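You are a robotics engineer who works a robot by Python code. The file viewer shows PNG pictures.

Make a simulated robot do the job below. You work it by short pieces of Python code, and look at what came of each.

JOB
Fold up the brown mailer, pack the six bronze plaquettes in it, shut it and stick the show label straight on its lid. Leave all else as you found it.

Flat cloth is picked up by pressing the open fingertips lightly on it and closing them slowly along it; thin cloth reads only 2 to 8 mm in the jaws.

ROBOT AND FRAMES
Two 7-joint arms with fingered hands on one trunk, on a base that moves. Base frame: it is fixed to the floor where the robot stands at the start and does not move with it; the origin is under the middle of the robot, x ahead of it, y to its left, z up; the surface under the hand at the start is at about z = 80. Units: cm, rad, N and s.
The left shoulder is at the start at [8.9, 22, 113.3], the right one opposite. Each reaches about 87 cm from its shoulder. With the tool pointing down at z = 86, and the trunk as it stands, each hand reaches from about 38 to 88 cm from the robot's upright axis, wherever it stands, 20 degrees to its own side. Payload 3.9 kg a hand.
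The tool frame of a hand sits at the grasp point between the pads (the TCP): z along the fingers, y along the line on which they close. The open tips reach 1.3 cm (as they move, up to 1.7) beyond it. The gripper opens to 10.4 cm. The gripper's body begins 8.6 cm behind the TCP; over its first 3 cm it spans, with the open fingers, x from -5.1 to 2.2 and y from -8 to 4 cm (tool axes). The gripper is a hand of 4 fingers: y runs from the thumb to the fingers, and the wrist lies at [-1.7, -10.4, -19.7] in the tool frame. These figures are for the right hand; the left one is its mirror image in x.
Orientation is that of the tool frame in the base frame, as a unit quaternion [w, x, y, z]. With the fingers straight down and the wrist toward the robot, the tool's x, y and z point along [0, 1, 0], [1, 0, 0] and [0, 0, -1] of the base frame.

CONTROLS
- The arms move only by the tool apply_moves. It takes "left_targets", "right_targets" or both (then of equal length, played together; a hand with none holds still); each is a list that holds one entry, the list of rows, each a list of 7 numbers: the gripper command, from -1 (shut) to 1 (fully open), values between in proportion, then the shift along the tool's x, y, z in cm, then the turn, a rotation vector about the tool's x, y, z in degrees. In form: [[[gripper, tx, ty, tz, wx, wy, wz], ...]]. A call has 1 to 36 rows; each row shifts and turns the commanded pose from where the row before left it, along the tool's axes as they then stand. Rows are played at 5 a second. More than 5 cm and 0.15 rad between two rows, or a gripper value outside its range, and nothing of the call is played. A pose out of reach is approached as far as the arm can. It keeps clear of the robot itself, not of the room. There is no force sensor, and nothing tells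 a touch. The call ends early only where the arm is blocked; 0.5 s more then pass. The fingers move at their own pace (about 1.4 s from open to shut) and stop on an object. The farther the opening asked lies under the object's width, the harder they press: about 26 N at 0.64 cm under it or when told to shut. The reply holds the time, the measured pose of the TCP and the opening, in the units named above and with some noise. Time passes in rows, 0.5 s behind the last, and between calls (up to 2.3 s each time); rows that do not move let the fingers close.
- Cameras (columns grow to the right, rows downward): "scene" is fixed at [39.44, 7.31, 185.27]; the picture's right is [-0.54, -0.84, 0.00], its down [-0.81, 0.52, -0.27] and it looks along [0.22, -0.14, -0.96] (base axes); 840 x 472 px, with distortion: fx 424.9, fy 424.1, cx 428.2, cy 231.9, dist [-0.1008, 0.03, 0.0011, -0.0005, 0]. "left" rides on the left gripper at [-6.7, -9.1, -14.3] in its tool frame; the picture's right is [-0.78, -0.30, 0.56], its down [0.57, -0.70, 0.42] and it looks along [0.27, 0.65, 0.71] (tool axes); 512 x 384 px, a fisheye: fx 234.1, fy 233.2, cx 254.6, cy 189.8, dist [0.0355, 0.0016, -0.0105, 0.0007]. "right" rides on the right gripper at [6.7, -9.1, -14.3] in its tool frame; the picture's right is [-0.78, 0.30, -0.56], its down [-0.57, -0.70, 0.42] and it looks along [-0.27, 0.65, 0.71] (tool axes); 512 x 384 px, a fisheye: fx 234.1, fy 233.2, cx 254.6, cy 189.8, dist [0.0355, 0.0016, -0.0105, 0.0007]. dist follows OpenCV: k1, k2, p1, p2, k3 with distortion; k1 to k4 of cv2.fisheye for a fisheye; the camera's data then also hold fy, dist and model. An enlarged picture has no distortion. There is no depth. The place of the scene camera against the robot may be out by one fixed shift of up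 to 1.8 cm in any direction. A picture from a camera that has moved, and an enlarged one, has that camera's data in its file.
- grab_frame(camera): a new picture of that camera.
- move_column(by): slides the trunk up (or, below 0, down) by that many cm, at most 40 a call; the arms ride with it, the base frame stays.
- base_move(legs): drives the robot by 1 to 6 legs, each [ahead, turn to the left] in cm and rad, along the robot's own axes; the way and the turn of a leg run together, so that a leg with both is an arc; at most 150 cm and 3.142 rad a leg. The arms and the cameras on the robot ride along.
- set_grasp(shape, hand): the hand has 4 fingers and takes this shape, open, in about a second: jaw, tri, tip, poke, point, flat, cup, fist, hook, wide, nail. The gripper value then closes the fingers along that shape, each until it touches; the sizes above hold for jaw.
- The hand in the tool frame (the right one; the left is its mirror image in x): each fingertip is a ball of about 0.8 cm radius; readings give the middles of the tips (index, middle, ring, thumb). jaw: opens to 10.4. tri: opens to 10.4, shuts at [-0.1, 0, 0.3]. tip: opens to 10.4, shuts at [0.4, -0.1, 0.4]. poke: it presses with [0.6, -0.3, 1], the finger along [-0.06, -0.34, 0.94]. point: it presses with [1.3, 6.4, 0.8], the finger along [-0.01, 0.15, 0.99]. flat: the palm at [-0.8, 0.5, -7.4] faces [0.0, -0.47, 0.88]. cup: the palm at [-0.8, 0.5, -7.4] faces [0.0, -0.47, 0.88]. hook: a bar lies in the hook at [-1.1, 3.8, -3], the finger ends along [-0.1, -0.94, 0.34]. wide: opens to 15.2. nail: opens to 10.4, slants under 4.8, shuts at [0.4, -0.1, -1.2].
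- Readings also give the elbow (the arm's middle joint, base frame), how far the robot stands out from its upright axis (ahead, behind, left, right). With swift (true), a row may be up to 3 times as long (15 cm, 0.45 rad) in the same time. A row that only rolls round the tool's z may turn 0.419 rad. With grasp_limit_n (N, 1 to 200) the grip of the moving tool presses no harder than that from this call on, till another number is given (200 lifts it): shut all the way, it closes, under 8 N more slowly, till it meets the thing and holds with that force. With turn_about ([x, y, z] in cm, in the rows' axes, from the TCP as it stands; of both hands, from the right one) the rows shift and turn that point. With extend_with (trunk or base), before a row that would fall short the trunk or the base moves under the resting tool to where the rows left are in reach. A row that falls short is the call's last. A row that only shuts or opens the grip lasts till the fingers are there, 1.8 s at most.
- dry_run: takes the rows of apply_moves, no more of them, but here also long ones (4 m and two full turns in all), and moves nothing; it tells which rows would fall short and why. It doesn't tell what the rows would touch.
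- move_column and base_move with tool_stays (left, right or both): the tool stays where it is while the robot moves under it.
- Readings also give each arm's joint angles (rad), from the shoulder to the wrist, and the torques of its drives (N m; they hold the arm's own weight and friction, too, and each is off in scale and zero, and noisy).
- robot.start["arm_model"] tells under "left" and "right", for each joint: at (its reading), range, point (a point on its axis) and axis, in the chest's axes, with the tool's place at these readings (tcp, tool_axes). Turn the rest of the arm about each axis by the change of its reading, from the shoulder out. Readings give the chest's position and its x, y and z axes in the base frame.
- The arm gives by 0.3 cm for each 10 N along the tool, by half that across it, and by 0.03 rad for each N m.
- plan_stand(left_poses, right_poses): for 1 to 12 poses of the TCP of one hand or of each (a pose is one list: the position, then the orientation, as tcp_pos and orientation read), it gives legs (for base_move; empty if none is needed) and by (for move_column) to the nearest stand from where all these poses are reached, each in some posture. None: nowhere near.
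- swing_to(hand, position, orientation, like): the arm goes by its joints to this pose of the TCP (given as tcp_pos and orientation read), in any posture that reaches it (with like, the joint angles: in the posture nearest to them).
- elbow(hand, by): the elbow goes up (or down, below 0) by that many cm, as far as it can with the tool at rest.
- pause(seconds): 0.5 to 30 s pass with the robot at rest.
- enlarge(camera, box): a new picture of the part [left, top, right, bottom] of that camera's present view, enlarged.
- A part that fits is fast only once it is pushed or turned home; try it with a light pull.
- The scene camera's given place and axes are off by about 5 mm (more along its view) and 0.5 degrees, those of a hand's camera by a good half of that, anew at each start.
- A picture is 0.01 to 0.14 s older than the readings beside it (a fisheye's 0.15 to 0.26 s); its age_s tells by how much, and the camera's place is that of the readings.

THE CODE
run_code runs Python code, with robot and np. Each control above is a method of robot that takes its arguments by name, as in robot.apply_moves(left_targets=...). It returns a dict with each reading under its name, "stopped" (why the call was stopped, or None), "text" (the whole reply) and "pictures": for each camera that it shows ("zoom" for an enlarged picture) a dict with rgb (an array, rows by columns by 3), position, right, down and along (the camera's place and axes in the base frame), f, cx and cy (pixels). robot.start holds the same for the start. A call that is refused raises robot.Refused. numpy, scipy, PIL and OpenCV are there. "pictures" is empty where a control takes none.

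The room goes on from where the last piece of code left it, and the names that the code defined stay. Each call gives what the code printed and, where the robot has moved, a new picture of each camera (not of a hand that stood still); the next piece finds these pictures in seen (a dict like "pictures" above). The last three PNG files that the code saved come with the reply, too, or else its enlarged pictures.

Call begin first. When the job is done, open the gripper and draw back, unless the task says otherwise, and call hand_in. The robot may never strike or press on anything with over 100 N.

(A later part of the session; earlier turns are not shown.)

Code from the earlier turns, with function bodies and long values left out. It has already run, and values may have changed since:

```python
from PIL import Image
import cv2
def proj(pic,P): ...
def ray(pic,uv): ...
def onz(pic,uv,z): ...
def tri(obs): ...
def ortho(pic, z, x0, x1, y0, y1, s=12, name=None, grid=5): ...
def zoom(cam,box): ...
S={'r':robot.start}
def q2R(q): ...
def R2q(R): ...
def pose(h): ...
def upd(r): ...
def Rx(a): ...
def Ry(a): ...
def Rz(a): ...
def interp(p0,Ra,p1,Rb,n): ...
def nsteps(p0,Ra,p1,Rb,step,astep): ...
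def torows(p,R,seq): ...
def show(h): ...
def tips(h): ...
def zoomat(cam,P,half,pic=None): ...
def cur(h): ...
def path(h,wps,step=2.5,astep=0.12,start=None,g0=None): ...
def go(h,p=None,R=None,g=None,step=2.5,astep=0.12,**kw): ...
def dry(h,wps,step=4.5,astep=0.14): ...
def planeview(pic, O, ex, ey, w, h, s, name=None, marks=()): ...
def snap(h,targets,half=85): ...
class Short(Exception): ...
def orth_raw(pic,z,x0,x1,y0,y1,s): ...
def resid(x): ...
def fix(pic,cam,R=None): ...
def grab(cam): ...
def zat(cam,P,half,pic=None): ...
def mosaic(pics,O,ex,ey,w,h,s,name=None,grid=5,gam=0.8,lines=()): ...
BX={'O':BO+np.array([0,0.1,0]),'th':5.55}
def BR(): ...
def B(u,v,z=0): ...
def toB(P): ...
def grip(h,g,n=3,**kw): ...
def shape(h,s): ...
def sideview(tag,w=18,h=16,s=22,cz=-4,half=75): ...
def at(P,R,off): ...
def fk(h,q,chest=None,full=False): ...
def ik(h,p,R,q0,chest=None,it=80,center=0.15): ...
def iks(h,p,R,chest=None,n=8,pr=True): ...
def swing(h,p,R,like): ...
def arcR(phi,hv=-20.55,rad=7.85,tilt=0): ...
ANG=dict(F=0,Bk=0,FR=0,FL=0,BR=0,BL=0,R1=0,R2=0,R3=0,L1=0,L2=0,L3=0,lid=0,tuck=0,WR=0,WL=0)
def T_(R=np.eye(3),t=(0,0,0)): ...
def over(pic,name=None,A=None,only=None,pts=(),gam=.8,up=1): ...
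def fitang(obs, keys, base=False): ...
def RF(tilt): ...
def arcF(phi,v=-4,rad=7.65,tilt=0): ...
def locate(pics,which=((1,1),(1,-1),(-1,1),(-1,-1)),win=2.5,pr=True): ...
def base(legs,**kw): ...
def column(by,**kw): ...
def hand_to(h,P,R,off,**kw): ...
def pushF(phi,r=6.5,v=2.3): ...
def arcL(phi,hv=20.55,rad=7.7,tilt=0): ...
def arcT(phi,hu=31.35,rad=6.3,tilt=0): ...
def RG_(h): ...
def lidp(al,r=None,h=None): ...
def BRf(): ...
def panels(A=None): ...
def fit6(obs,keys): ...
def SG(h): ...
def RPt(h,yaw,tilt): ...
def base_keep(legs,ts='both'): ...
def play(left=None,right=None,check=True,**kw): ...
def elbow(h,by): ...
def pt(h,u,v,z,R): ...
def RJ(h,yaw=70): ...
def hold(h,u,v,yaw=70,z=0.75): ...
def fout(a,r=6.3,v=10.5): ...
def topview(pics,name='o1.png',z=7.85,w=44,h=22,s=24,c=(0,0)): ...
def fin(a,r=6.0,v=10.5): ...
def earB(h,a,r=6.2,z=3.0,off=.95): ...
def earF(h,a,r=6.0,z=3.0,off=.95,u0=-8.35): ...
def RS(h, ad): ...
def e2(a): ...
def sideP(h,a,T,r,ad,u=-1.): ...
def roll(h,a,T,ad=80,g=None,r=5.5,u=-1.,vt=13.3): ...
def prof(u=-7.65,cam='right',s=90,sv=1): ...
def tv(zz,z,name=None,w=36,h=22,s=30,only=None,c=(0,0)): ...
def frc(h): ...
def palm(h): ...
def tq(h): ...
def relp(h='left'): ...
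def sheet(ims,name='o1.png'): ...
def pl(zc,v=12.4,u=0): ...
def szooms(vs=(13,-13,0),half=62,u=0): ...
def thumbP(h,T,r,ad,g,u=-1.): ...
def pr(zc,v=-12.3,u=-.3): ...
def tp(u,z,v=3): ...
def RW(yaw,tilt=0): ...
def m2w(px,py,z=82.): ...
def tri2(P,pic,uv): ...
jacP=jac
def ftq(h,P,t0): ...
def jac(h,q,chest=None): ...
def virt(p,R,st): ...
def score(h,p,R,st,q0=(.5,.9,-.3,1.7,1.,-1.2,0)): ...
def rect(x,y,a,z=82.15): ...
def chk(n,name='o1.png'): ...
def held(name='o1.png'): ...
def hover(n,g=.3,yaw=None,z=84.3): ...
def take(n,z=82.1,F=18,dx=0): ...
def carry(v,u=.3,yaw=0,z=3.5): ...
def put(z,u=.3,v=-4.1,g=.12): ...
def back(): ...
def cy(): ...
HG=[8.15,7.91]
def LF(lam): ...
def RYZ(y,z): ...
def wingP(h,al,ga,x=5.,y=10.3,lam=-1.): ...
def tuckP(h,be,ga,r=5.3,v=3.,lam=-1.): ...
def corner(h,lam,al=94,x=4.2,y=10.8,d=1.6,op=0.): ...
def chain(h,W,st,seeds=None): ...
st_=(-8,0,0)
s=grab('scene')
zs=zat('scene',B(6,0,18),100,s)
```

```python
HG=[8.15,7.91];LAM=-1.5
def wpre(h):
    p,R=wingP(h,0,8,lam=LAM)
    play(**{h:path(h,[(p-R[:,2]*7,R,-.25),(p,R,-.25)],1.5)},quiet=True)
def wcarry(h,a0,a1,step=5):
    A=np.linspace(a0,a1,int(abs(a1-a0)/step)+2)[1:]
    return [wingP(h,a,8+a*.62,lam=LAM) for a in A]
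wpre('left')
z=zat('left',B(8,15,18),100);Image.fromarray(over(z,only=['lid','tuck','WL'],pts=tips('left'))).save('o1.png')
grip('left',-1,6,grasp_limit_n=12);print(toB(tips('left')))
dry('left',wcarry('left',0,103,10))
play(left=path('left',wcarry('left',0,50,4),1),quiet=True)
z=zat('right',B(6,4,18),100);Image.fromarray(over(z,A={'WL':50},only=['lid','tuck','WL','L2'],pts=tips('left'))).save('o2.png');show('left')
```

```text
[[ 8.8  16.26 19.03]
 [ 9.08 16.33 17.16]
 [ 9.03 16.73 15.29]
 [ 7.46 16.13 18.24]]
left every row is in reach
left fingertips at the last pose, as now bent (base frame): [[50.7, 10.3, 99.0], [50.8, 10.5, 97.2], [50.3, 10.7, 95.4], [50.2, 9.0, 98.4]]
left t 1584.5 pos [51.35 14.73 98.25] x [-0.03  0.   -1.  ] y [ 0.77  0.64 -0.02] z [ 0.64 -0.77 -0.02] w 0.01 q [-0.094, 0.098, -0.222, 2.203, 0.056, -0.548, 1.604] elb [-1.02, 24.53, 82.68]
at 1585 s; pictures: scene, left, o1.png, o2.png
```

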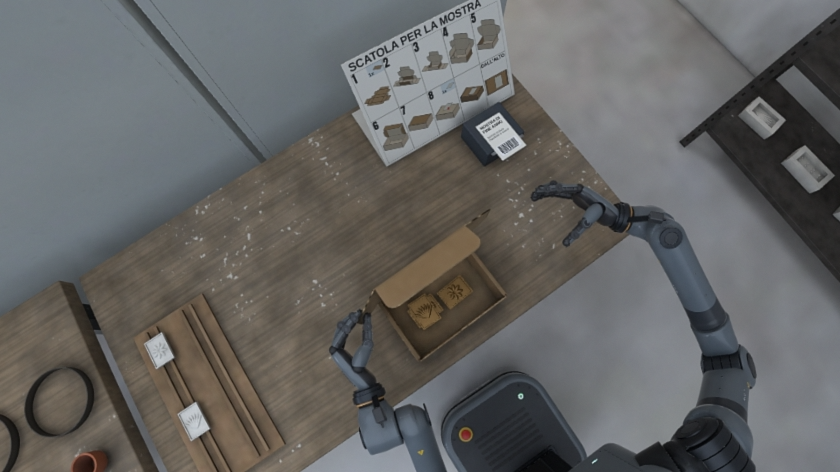

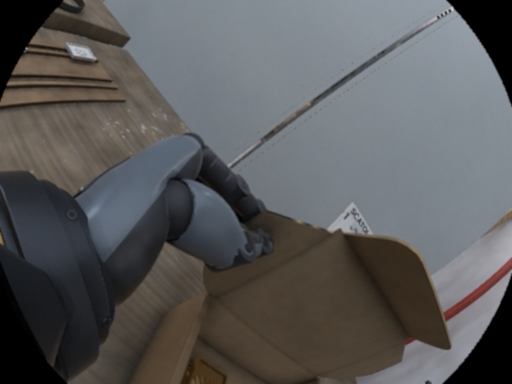

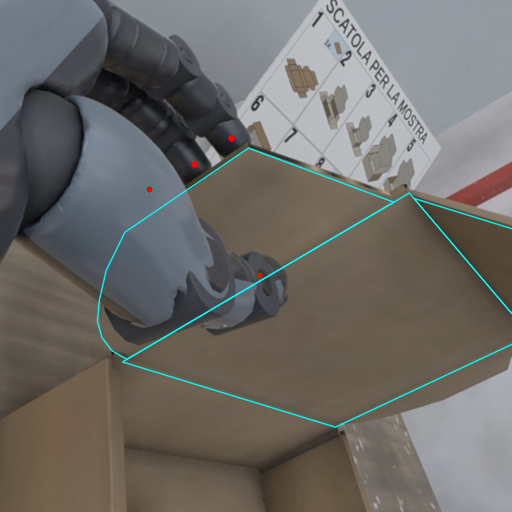

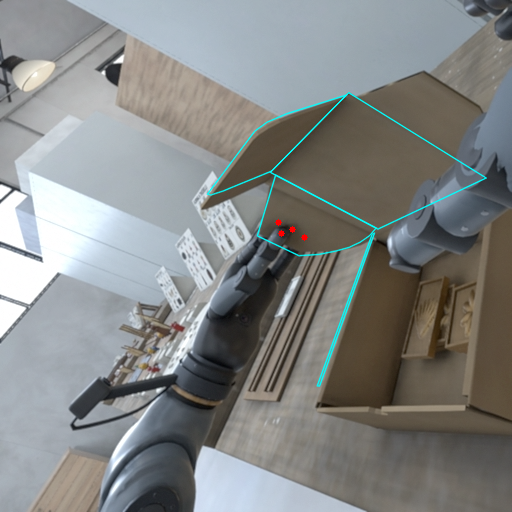

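```python
grip('left',-.1,3)
p,R=cur('left');go('left',p-R[:,2]*6,step=1.5,quiet=True)
BX['O']=B(-.8,-1.3,0)
zz=szooms();tv(zz,8.1,'o1.png',only=['L2','R2','F'],w=32,h=22,s=34);
z=zat('right',B(6,4,18),100);Image.fromarray(over(z,A={'WL':10},only=['lid','tuck','WL','L2'])).save('o2.png')
```

```text
at 1594 s; pictures: scene, left, o1.png, o2.png
```

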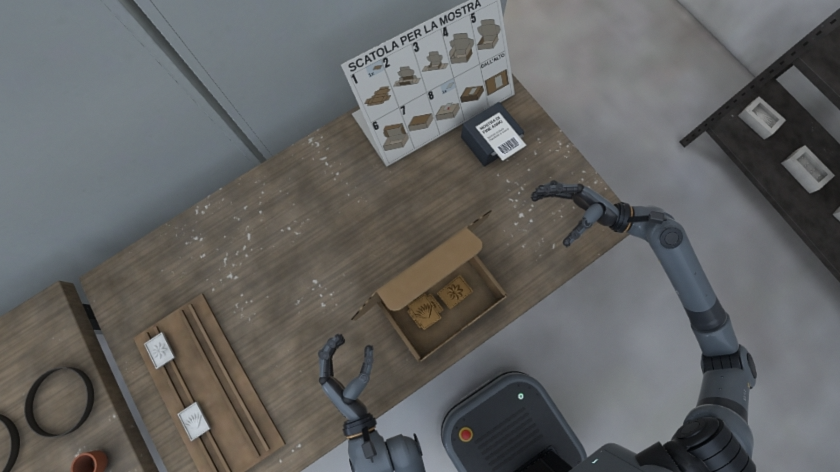

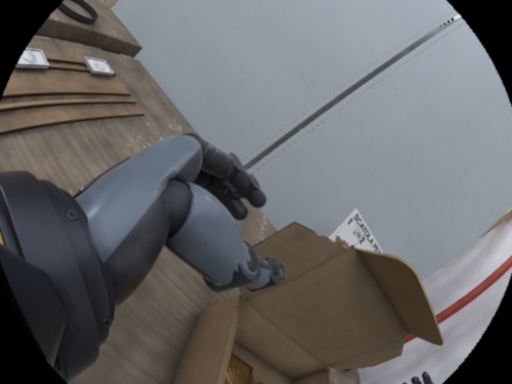

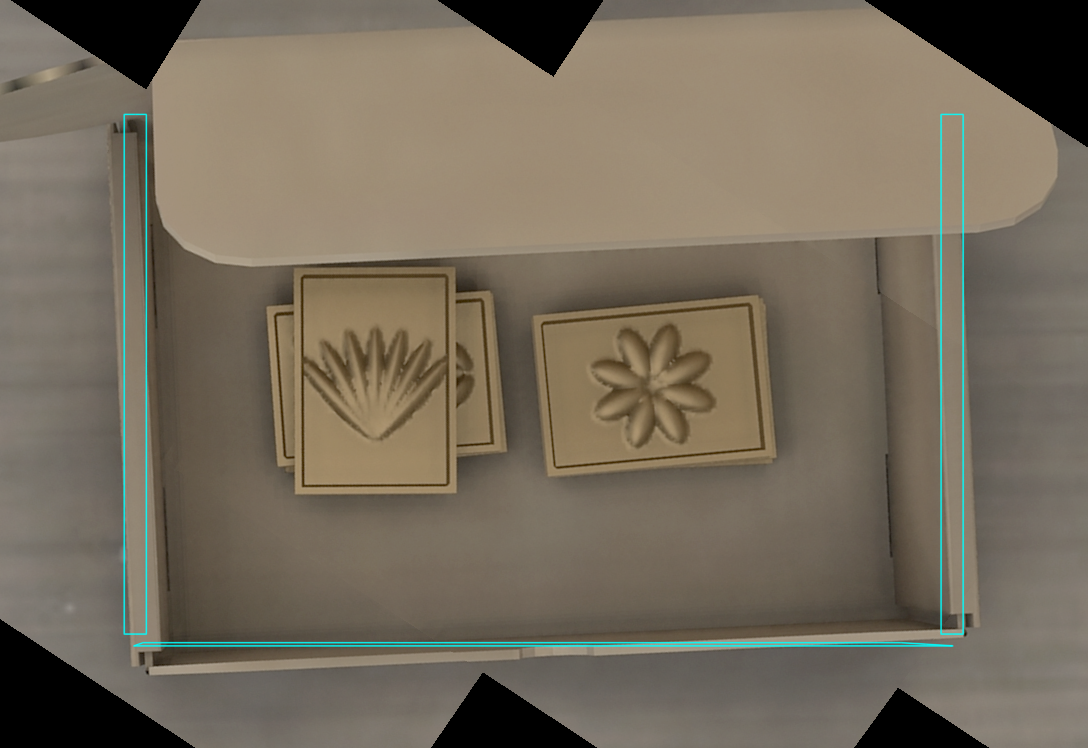

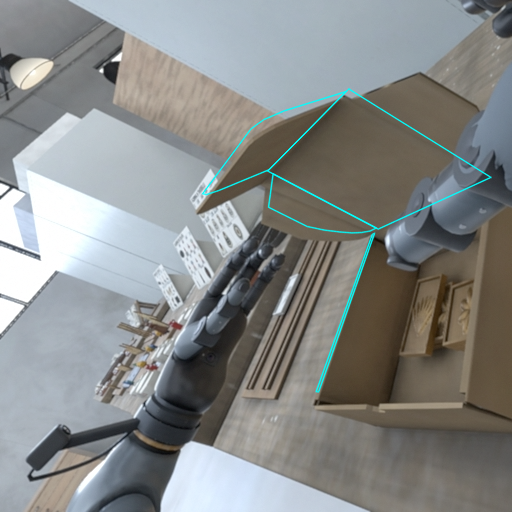

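```python
BX['O']=B(.05,-.03,0);BX['th']+=2.65
ANG.update(lid=3.85,tuck=53,WL=12)
def gm(im):
    g=cv2.GaussianBlur(im.astype(np.float32).mean(2),(0,0),.8);return np.minimum(np.hypot(cv2.Sobel(g,-1,1,0),cv2.Sobel(g,-1,0,1)),60)
def cpatch(zz,sv,m=0): return mosaic(zz,B(-6.3,11.6*sv,8.15),-BR()[:,1],BR()[:,0],3.4+2*m,5.4+2*m,30,grid=0,gam=1)
def czooms():
    s=grab('scene');return [zat('scene',B(-6.3,11.6*sv,8),45,s) for sv in (1,-1)]
def store():
    zc=czooms();TP[1]=gm(cpatch(zc[:1],1));TP[-1]=gm(cpatch(zc[1:],-1))
TP={}
def loc2(m=2.):
    zc=czooms()
    for it in range(3):
        Q=[];cs=[]
        for k,sv in enumerate((1,-1)):
            c=cv2.matchTemplate(gm(cpatch(zc[k:k+1],sv,m)),TP[sv],cv2.TM_CCOEFF_NORMED);j,i=np.unravel_index(c.argmax(),c.shape)
            Q.append([-6.3+m-j/30,11.6*sv+m-i/30]);cs.append(round(float(c[j,i]),2))
        Q=np.array(Q);d=Q[0]-Q[1];t=np.degrees(np.arctan2(-d[0],d[1]));o=Q.mean(0)-Rz(t)[:2,:2]@[-6.3,0]
        if it==0: print('moved',o.round(2),round(t,2),'len',round(np.linalg.norm(d),2),cs)
        if abs(np.linalg.norm(d)-23.2)>.35: print('bad match');return
        BX['O']=B(o[0],o[1],0);BX['th']+=t;m=1.
    print(cs,BX)
store()
p,R=tuckP('left',53,45,v=1.5,lam=2.85)
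p0,R0c=cur('left')
W=[(p0+[-6,-2,3],R0c),(p-R[:,2]*8+BR()@[0,8,0],R,-.25),(p-R[:,2]*7,R,-.25),(p,R,-.25)]
dry('left',[w[:2] for w in W]+[tuckP('left',b,45+(b-53)*.6,v=1.5,lam=1) for b in (70,85,104)])
zz=szooms();tv(zz,8.1,'o1.png',only=['L2','R2','F','tuck'],w=32,h=24,s=30);
```

```text
left left hand would fall short: row 5, 6, 7, 8, 9, 10, 11, 12, 13, 14, 15, 16 (row 5: joint 4, 7 at its end (1 is at the shoulder); short by 0.9 cm and 0.105 rad; another posture of the arm reaches the last pose; with extend_with the robot looks for a place from which the rows are in reach)
left fingertips at the last pose, as now bent (base frame): [[49.8, -0.9, 105.1], [49.7, 1.2, 105.1], [49.2, 3.2, 105.2], [48.2, 0.0, 98.9]]
at 1598 s; pictures: scene, o1.png
```

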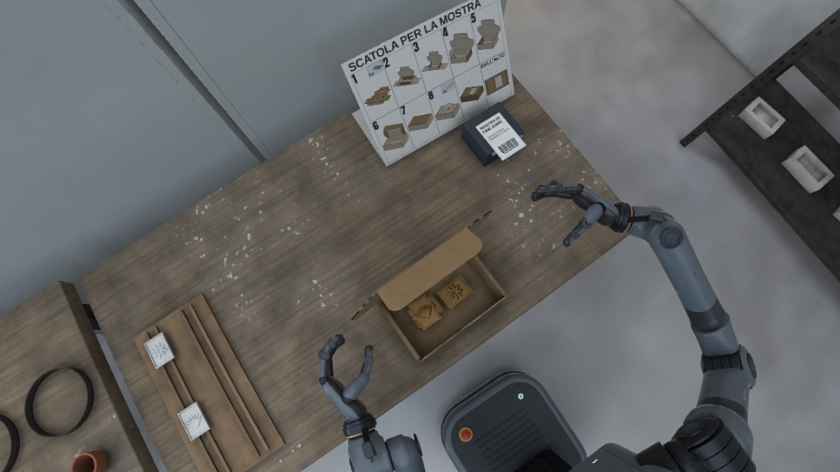

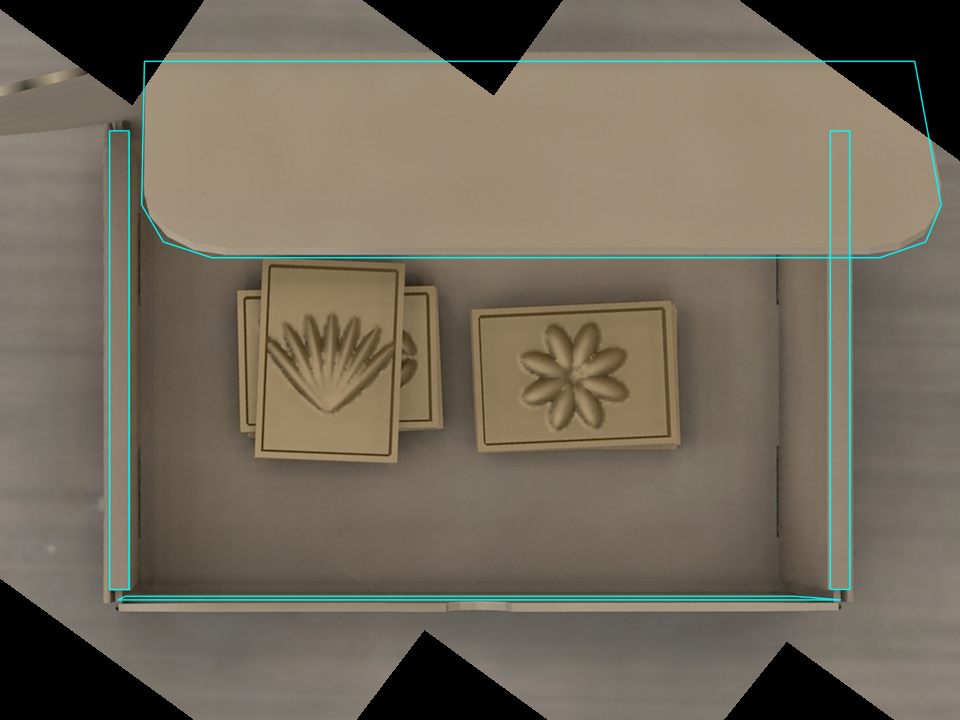

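```python
for h in ('left','right'):
    p,R=tuckP(h,53,48,v=1.5,lam=2.85);s_=SG(h)
    pre=p+BR()@[-3,s_*17,2]
    p0,R0c=cur(h)
    W=[(p0+[-1,s_*2,3],R0c),(pre,R),(p-R[:,2]*3,R),(p,R)]+[tuckP(h,b,48+(b-53)*.55,v=1.5,lam=1) for b in (70,85,104)]
    dry(h,W)
    chain(h,W[1:],(S['r']['robot x, y, heading'][0],S['r']['robot x, y, heading'][1],0),seeds=[(.62,.3,-.71,2.12,-.46,-1.45,.88)])
```

```text
left left hand would fall short: row 9, 10, 11, 12 (row 9: joint 4 at its end (1 is at the shoulder); short by 0.4 cm and 0.07 rad; another posture of the arm reaches the last pose; with extend_with the robot looks for a place from which the rows are in reach)
left fingertips at the last pose, as now bent (base frame): [[49.9, -0.9, 105.1], [49.7, 1.2, 105.1], [49.2, 3.2, 105.2], [48.3, 0.0, 98.9]]
left margins [0.02 0.4  0.46 0.49 0.54 0.66] 
   [ 0.22  0.41 -0.43  2.49 -0.46 -1.26  0.68] [ 0.38  0.35 -0.89  1.85 -1.42 -1.08  1.56] elbow z [86, 88, 88, 87, 86, 86]
right every row is in reach
right fingertips at the last pose, as now bent (base frame): [[50.5, -1.8, 107.9], [50.8, -4.1, 108.0], [50.5, -6.5, 108.0], [47.8, -3.1, 96.4]]
right margins [0.03 0.24 0.32 0.36 0.43 0.56] 
   [ 0.15  0.77 -0.24  2.49 -0.12 -1.03  0.85] [ 0.28  0.49 -0.79  1.96 -1.41 -0.89  1.67] elbow z [91, 88, 88, 87, 86, 87]
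at 1600 s; pictures: scene
```

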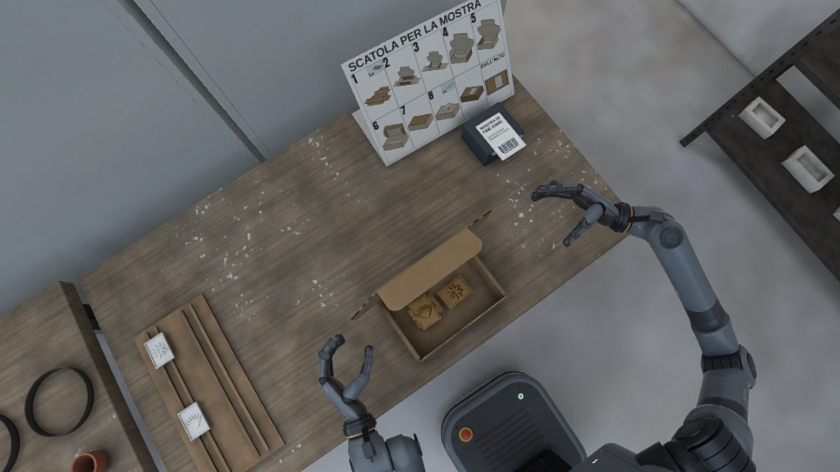

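```python
base([[-3.5,0]])
h='right';grip(h,0,2)
p,R=tuckP(h,53,48,v=1.5,lam=2.85)
pre=p+BR()@[-3.5,-18,2.5];p0,R0c=cur(h)
play(right=path(h,[(p0+[0,-2,3],R0c),(pre,R),(p-R[:,2]*4,R)],2,.1),quiet=True)
go(h,p,R,g=-.2,step=1,quiet=True);show(h)
z=zat('right',B(4,0,26),100);Image.fromarray(over(z,only=['lid','tuck'],pts=tips(h))).save('o1.png')
z=zat('left',B(4,0,25),60);Image.fromarray(over(z,only=['lid','tuck'],pts=tips(h))).save('o2.png')
```

```text
base [-11.71, -0.26, 0.001] None []
right t 1613.6 pos [ 49.2   -3.14 106.66] x [-0.06  1.   -0.  ] y [0.63 0.04 0.77] z [ 0.77  0.04 -0.64] w 4.0 q [0.714, 0.625, -0.848, 2.128, -0.393, -1.295, 1.197] elb [16.93, -34.71, 95.25]
at 1614 s; pictures: scene, right, left, o1.png, o2.png
```

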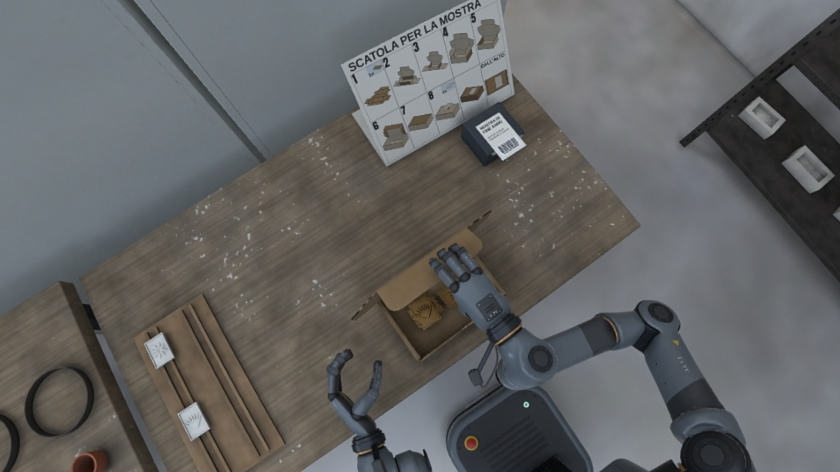

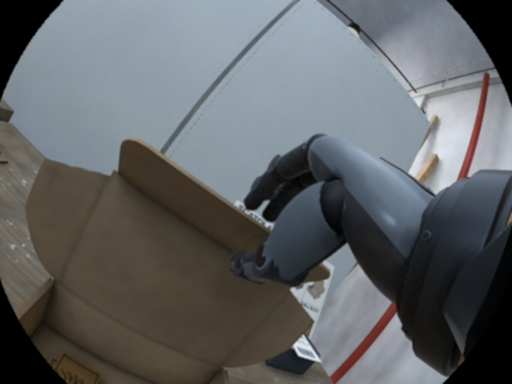

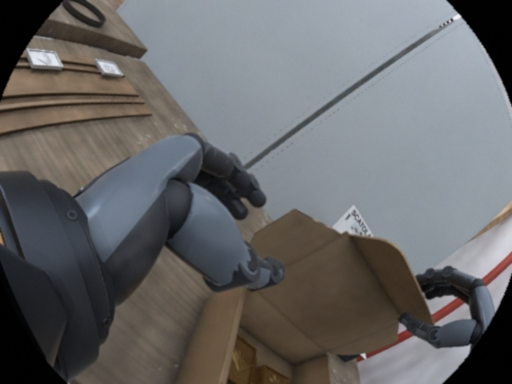

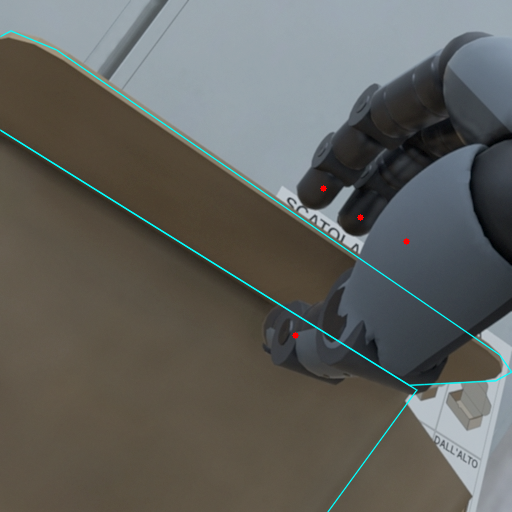

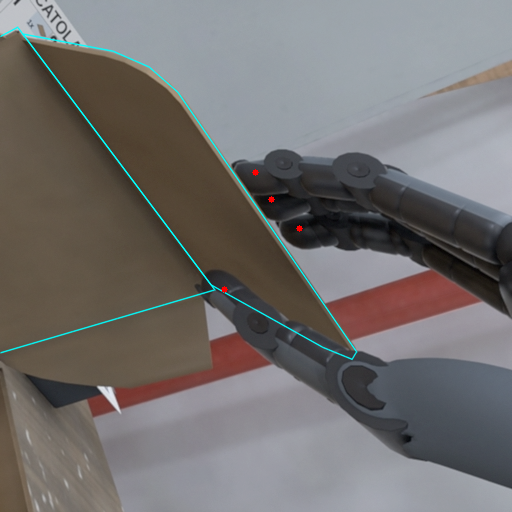

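```python
grip(h,-1,6,grasp_limit_n=18);print(toB(tips(h)))
def tk(b,lam=-1): return tuckP(h,b,48+(b-53)*.58,v=1.5,lam=lam)
play(right=path(h,[tk(b,l) for b,l in zip(np.linspace(56,80,8),np.linspace(2.5,-1,8))],1),quiet=True)
z=zat('left',B(4,0,23),60);Image.fromarray(over(z,A={'tuck':80,'lid':0},only=['lid','tuck'],pts=tips(h))).save('o1.png')
play(right=path(h,[tk(b) for b in np.linspace(83,104,8)],1),quiet=True)
z=zat('left',B(4,0,22),60);Image.fromarray(over(z,A={'tuck':104,'lid':0},only=['lid','tuck'],pts=tips(h))).save('o2.png');show(h)
```

```text
[[ 3.24 -0.68 26.72]
 [ 3.3  -2.57 26.81]
 [ 3.06 -4.41 26.85]
 [ 2.39 -1.47 25.62]]
right t 1620.5 pos [ 49.23  -3.09 102.87] x [-0.06  1.   -0.  ] y [0.22 0.02 0.98] z [ 0.97  0.06 -0.22] w 0.01 q [0.581, 0.679, -0.993, 1.871, -1.203, -1.089, 1.799] elb [13.38, -37.15, 93.22]
at 1620 s; pictures: scene, right, o1.png, o2.png
```

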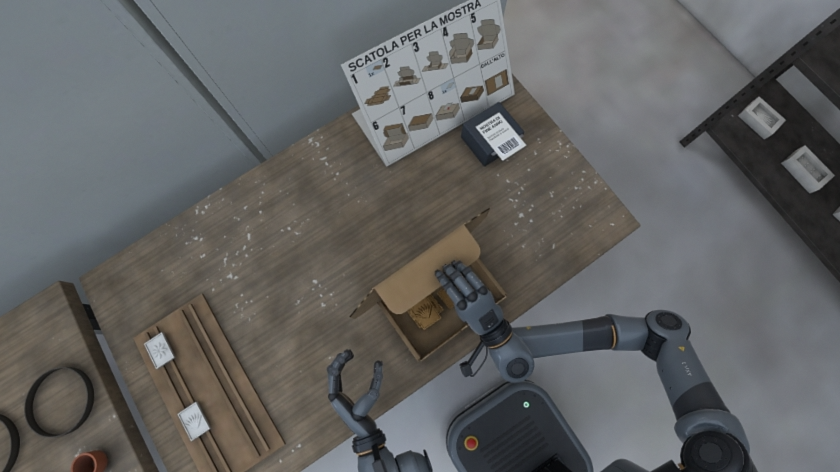

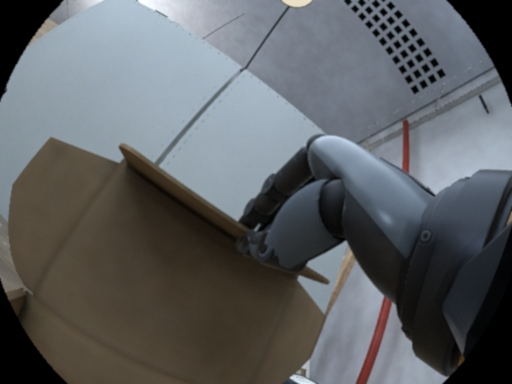

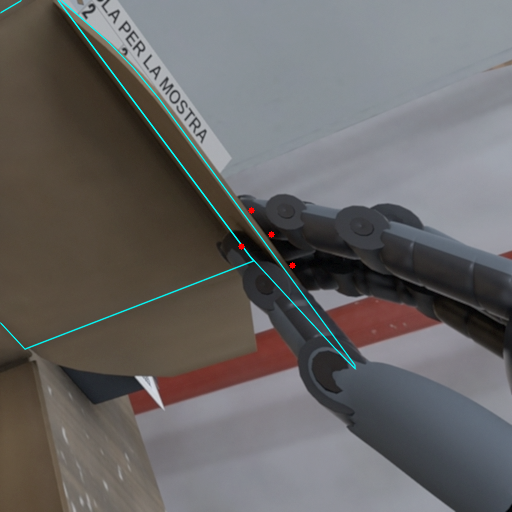

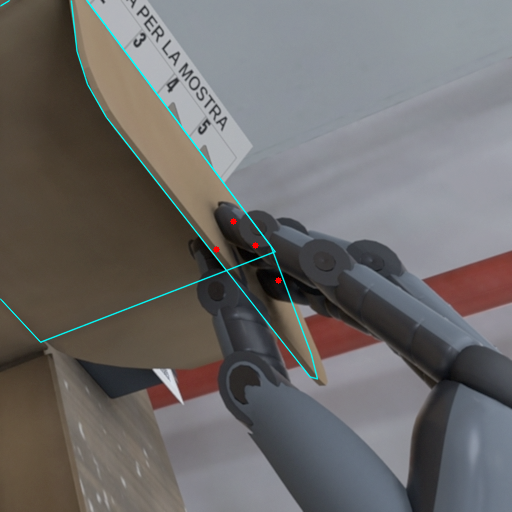

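```python
play(right=path(h,[tk(107)],.3),quiet=True);robot.pause(seconds=1.5)
ta=tq(h);Pa=pose(h)[0];print(toB(Pa),toB(cur(h)[0]),toB(tips(h)))
play(right=path(h,[tk(b) for b in np.linspace(103,77,8)],1),quiet=True)
grip(h,-.2,3);tb=tq(h)
print('force ~',np.linalg.lstsq(jacP(h,pose(h)[0]),tb-ta,rcond=None)[0])
p,R=cur(h);go(h,p-R[:,2]*5,step=1.5,quiet=True)
p,R=cur(h)
play(right=path(h,[(p+BR()@[0,-17,0],R)],2),quiet=True)
loc2()
ANG.update(tuck=75,lid=0)
z=zat('left',B(4,0,20),90);Image.fromarray(over(z,only=['lid','tuck','WL','WR'])).save('o2.png')
z=zat('right',B(4,0,20),110);Image.fromarray(over(z,only=['lid','tuck','WL','WR'])).save('o3.png')
s=grab('scene');zs=zat('scene',B(6,0,18),100,s)
Image.fromarray(over(zs,only=['lid','tuck','WL','WR','L2','R2'])).save('o1.png')
```

```text
[ 2.74 -1.49 22.56] [ 3.03 -1.5  22.06] [[ 3.14 -0.7  22.88]
 [ 3.13 -2.58 23.06]
 [ 2.76 -4.47 22.86]
 [ 2.85 -1.45 21.51]]
force ~ [-1.54 -4.1   7.99]
moved [0. 0.] -0.0 len 23.2 [0.99, 0.98]
[0.99, 0.98] {'O': array([46.46, -1.71, 80.  ]), 'th': np.float64(3.506439494868723), 'rx': 0, 'ry': 0, 'dz': 0}
at 1630 s; pictures: scene, right, o2.png, o3.png, o1.png
```

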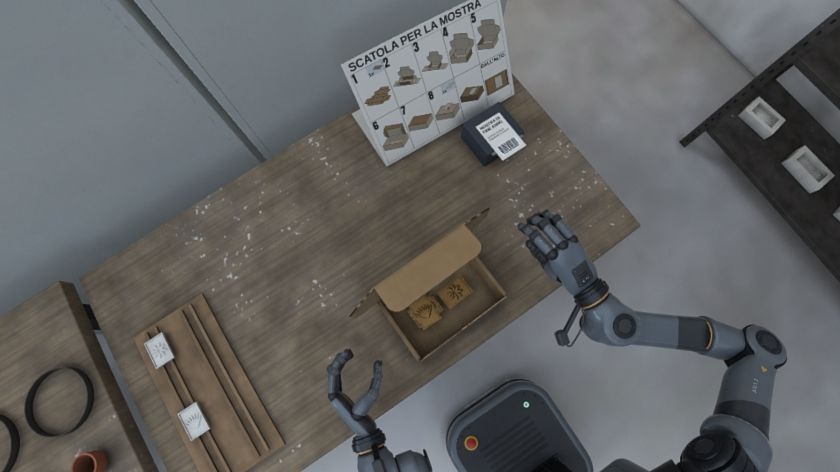

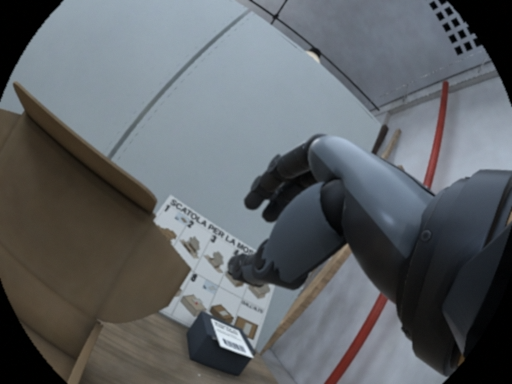

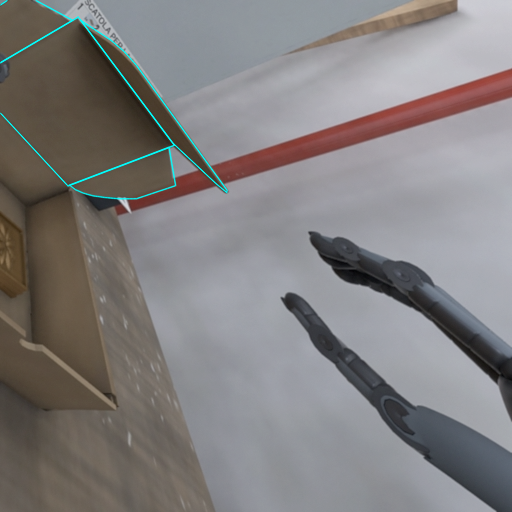

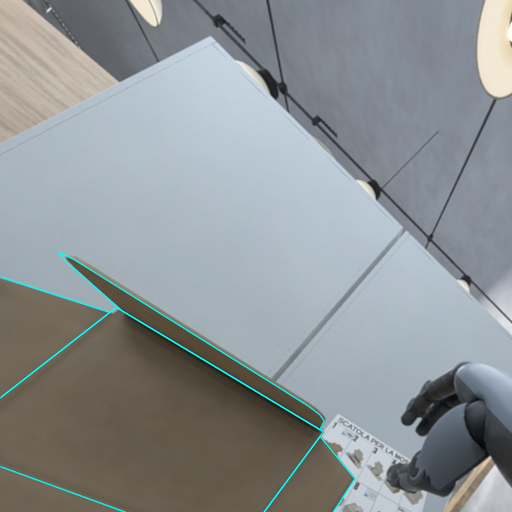

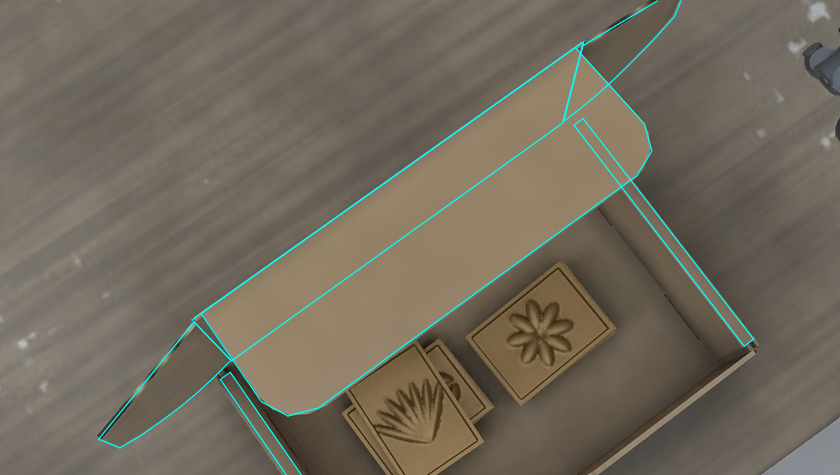

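```python
LAM=-1.;HG=[8.14,7.91]
def wg(h,a,lam=None,x=5.2): return wingP(h,a,10+a*.56,x=x,lam=LAM if lam is None else lam)
p,R=wg('right',0);p0,R0c=cur('right')
Wr=[(p0+[-1,-8,0],R0c,-.2),(p-R[:,2]*9+[-2,0,1],R,-.2),(p-R[:,2]*5,R,-.2),(p,R,-.25)]
p,R=wg('left',12)
Wl=[(p-R[:,2]*6+[-1,0,0],R,-.2),(p,R,-.25)]
play(right=path('right',Wr,2,.1),quiet=True)
play(left=path('left',Wl,1.5,.1),quiet=True)
show('left');show('right')
for h,n in (('left','o2.png'),('right','o3.png')):
    z=zat(h,B(8,SG(h)*14,18),100);Image.fromarray(over(z,only=['lid','tuck','WL','WR'],pts=tips(h))).save(n)
A=np.linspace(0,1,26)[1:]
sl=path('left',[wg('left',12+(105-12)*a**1.12) for a in A],1);sr=path('right',[wg('right',105*a**.92) for a in A],1)
print(len(sl),len(sr))
print(robot.dry_run(left_targets=[torows(*cur('left'),sl)],right_targets=[torows(*cur('right'),sr)])['text'])
```

```text
left t 1638.7 pos [52.68 15.36 98.28] x [-0.02 -0.   -1.  ] y [ 0.94  0.35 -0.02] z [ 0.35 -0.94 -0.  ] w 3.9 q [0.182, 0.799, -0.349, 1.972, 0.733, -0.208, 1.676] elb [3.23, 42.31, 91.8]
right t 1638.7 pos [ 55.7  -18.1   98.24] x [ 0.02 -0.    1.  ] y [ 0.99 -0.12 -0.02] z [ 0.12  0.99 -0.  ] w 3.92 q [0.597, 1.138, -0.887, 1.557, 0.339, 0.415, 2.445] elb [9.96, -46.43, 102.51]
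25 25
every row is in reach
left fingertips at the last pose, as now bent (base frame): [[50.2, 11.0, 99.3], [50.1, 11.1, 97.3], [49.7, 11.2, 95.2], [48.4, 5.8, 98.4]]
right fingertips at the last pose, as now bent (base frame): [[51.5, -13.8, 99.2], [51.5, -13.8, 97.2], [51.1, -14.1, 95.1], [49.1, -8.9, 98.4]]
at 1639 s; pictures: scene, right, left, o2.png, o3.png
```

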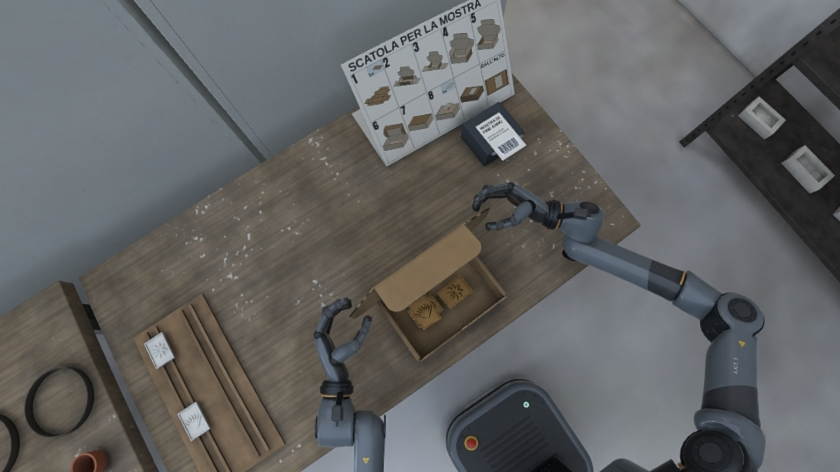

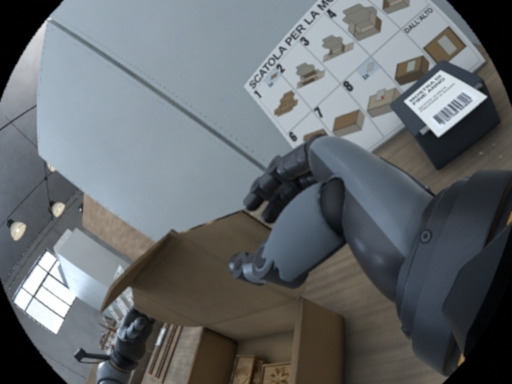

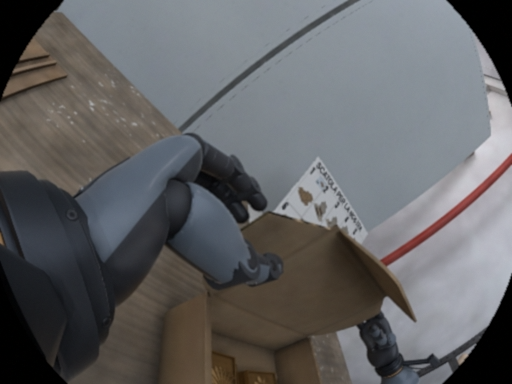

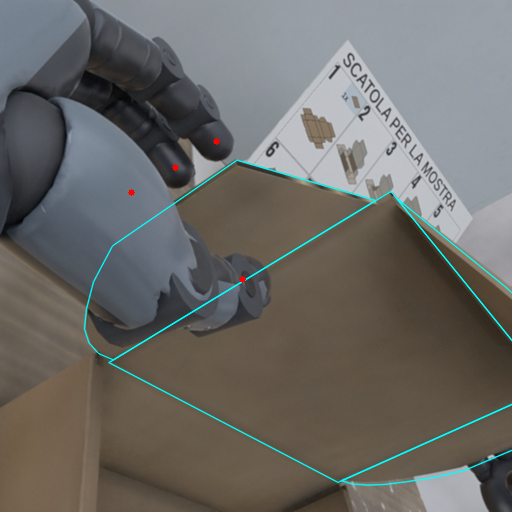

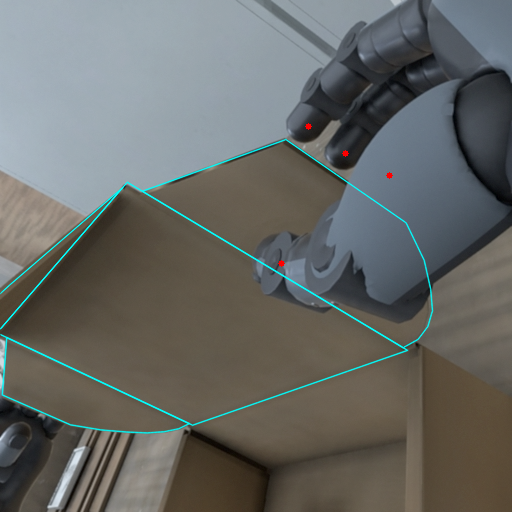

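```python
play(left=path('left',[(None,None,-1,1),(None,None,-1,6)]),right=path('right',[(None,None,-1,1),(None,None,-1,6)]),quiet=True,grasp_limit_n=22)
print(toB(tips('left')).round(1).tolist(),toB(tips('right')).round(1).tolist())
aL=[13,15,17,19,22,25,29,33,37,41,46,50,55];aR=[4,8,12,16,20,24,28,32,37,41,46,50,55]
xs=np.interp(aR,[0,20,55],[5.2,4.95,5.05])
play(left=path('left',[wg('left',a,x=x) for a,x in zip(aL,xs)],1),right=path('right',[wg('right',a,x=x) for a,x in zip(aR,xs)],1),quiet=True)
print(toB(tips('left')).round(1).tolist(),toB(tips('right')).round(1).tolist())
loc2()
s=grab('scene');zs=zat('scene',B(6,0,18),110,s)
Image.fromarray(over(zs,A={'WL':55,'WR':55},only=['lid','tuck','WL','WR','L2','R2'])).save('o1.png')
for h,n in (('left','o2.png'),('right','o3.png')):
    z=zat(h,B(7,SG(h)*11,15),100);Image.fromarray(over(z,A={'WL':55,'WR':55},only=['lid','tuck','WL','WR'])).save(n)
```

```text
[[7.7, 16.3, 19.0], [7.7, 16.5, 17.0], [7.7, 16.7, 15.3], [6.3, 16.1, 18.2]] [[8.7, -16.3, 19.0], [8.7, -16.5, 17.2], [8.7, -16.6, 15.3], [7.2, -16.3, 18.3]]
[[4.6, 14.6, 19.0], [4.5, 14.8, 17.0], [4.3, 15.0, 15.1], [3.4, 13.8, 18.3]] [[4.5, -14.5, 19.0], [4.4, -14.7, 17.3], [4.2, -14.9, 15.3], [3.2, -13.8, 18.3]]
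moved [0. 0.] -0.0 len 23.2 [0.98, 0.98]
[0.98, 0.98] {'O': array([46.46, -1.71, 80.  ]), 'th': np.float64(3.506439494868723), 'rx': 0, 'ry': 0, 'dz': 0}
at 1645 s; pictures: scene, right, left, o1.png, o2.png, o3.png
```

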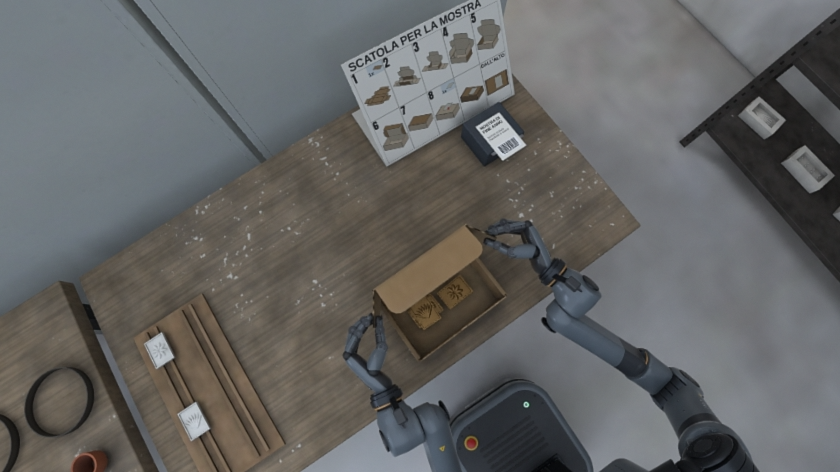

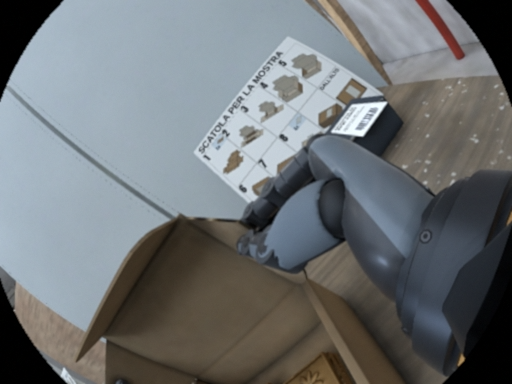

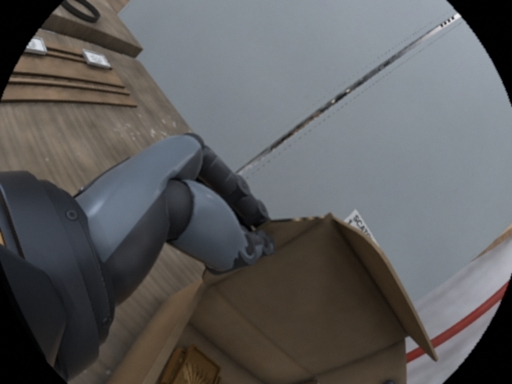

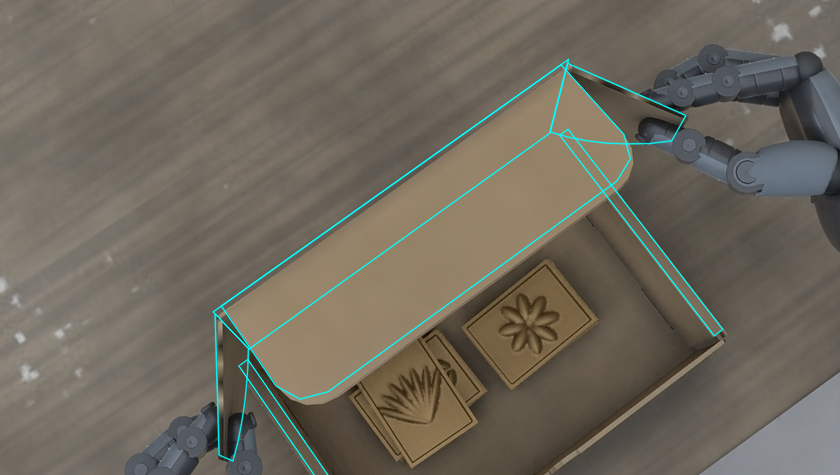

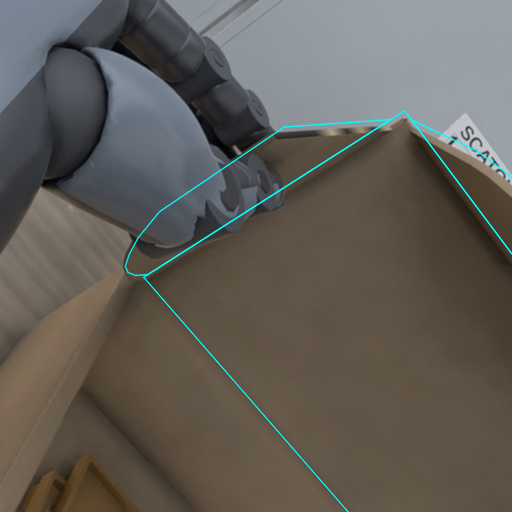

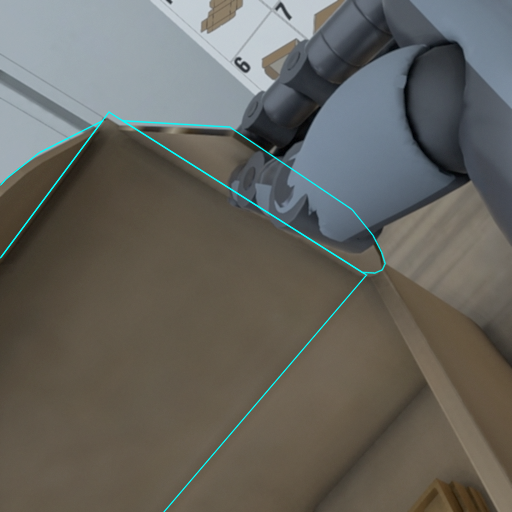

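```python
A=np.linspace(59,97,11)
play(left=path('left',[wg('left',a,x=5.1) for a in A],1),right=path('right',[wg('right',a,x=5.1) for a in A],1),quiet=True)
print(toB(tips('left')).round(1).tolist(),toB(tips('right')).round(1).tolist());show('left');show('right')
s=grab('scene');zs=zat('scene',B(5,0,16),110,s)
Image.fromarray(over(zs,A={'WL':95,'WR':95},only=['lid','tuck','WL','WR','L2','R2'])).save('o1.png')
for h,n in (('left','o2.png'),('right','o3.png')):
    z=zat(h,B(5,-SG(h)*11,12),60);Image.fromarray(over(z,A={'WL':95,'WR':95},only=['WL','WR','L2','R2'])).save(n)
```

```text
[[3.6, 11.7, 19.1], [3.7, 11.8, 17.2], [3.2, 11.8, 15.3], [2.9, 10.4, 18.4]] [[3.3, -11.9, 19.0], [3.3, -12.0, 17.2], [2.9, -12.0, 15.3], [2.6, -10.5, 18.4]]
left t 1648.4 pos [48.85  9.94 98.35] x [-0.02  0.   -1.  ] y [ 0.36  0.93 -0.  ] z [ 0.93 -0.36 -0.02] w 0.0 q [0.07, 0.112, -0.562, 1.913, -1.162, -0.958, 2.705] elb [0.13, 23.82, 82.92]
right t 1648.4 pos [ 49.97 -13.17  98.29] x [0.02 0.01 1.  ] y [ 0.46 -0.89 -0.01] z [ 0.89  0.46 -0.02] w 0.0 q [-0.009, 0.042, -0.401, 1.958, -1.009, -0.682, 2.505] elb [-2.09, -22.29, 82.57]
at 1648 s; pictures: scene, right, left, o1.png, o2.png, o3.png
```

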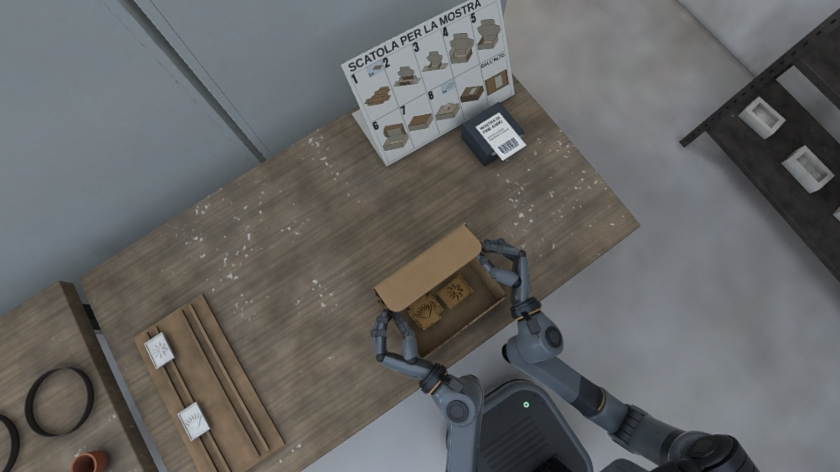

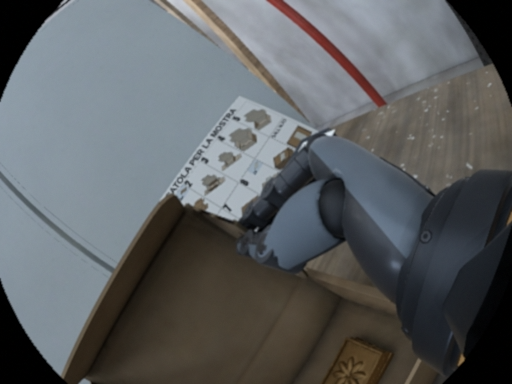

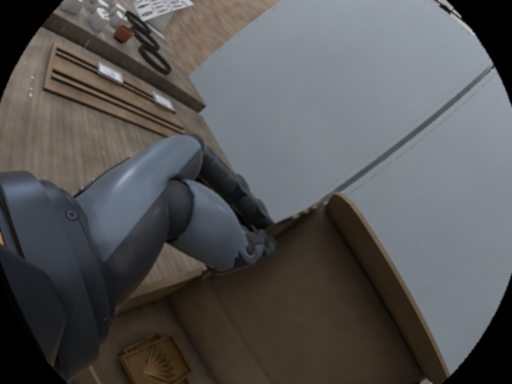

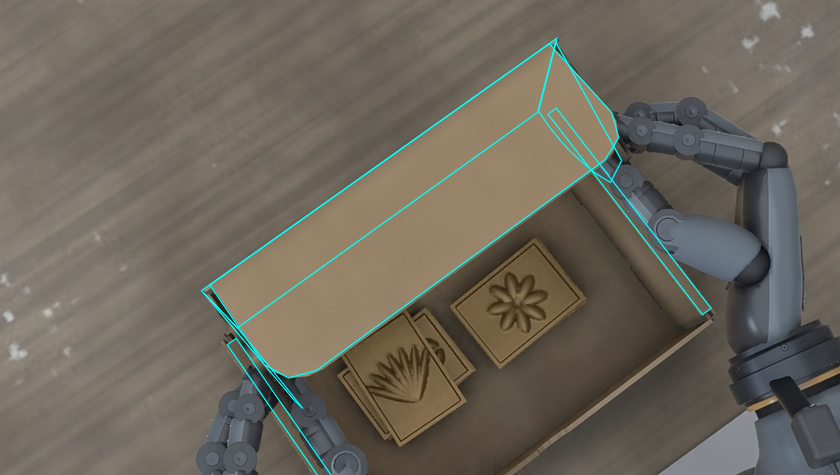

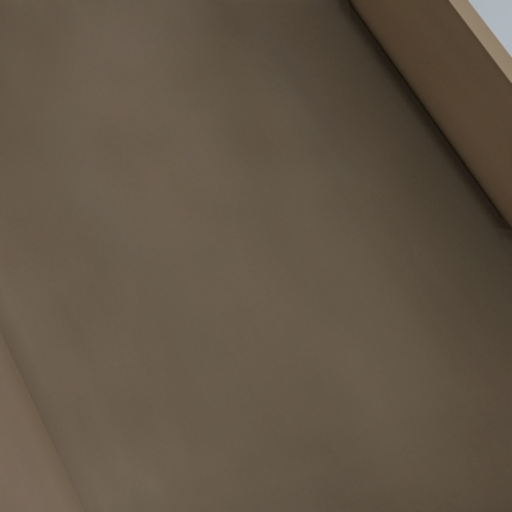

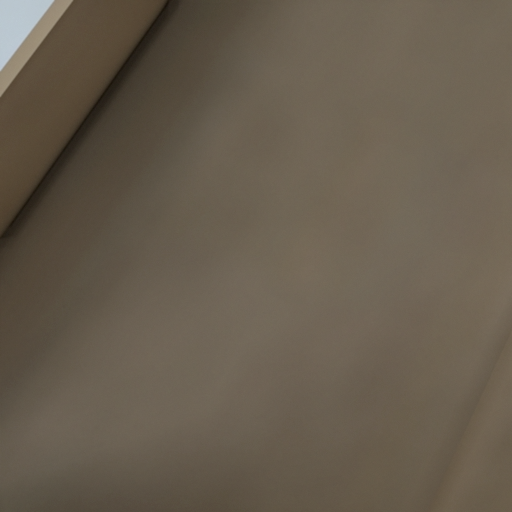

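```python
def wl(h,lam,a=101):
    R=wg(h,97)[1];p,R2=wg(h,a,lam=lam,x=5.1)
    return at(p+R2@[0,0,.3],R,[0,0,.3]),R
play(left=path('left',[wl('left',-1)],.2),right=path('right',[wl('right',-1,102)],.2),quiet=True,grasp_limit_n=12)
L=np.linspace(1,18,9)
play(left=path('left',[wl('left',l) for l in L],1),right=path('right',[wl('right',l,102) for l in L],1),quiet=True)
print(toB(tips('left')).round(1).tolist(),toB(tips('right')).round(1).tolist())
def lidviews(lam,a=94):
    A={'WL':a,'WR':a,'lid':lam+1}
    s=grab('scene');zs=zat('scene',B(2,0,14),110,s)
    Image.fromarray(over(zs,A=A,only=['lid','tuck','L2','R2'])).save('o1.png')
    for h,n in (('left','o2.png'),('right','o3.png')):
        z=zat(h,B(5,SG(h)*11,9),50);Image.fromarray(over(z,A=A,only=[],gam=.6)).save(n)
lidviews(18)
```

```text
[[0.6, 11.3, 17.3], [0.6, 11.6, 15.4], [0.1, 11.5, 13.6], [-0.3, 9.8, 16.4]] [[0.4, -11.4, 17.2], [0.4, -11.5, 15.5], [-0.2, -11.6, 13.5], [-0.5, -9.9, 16.4]]
at 1652 s; pictures: scene, right, left, o1.png, o2.png, o3.png
```

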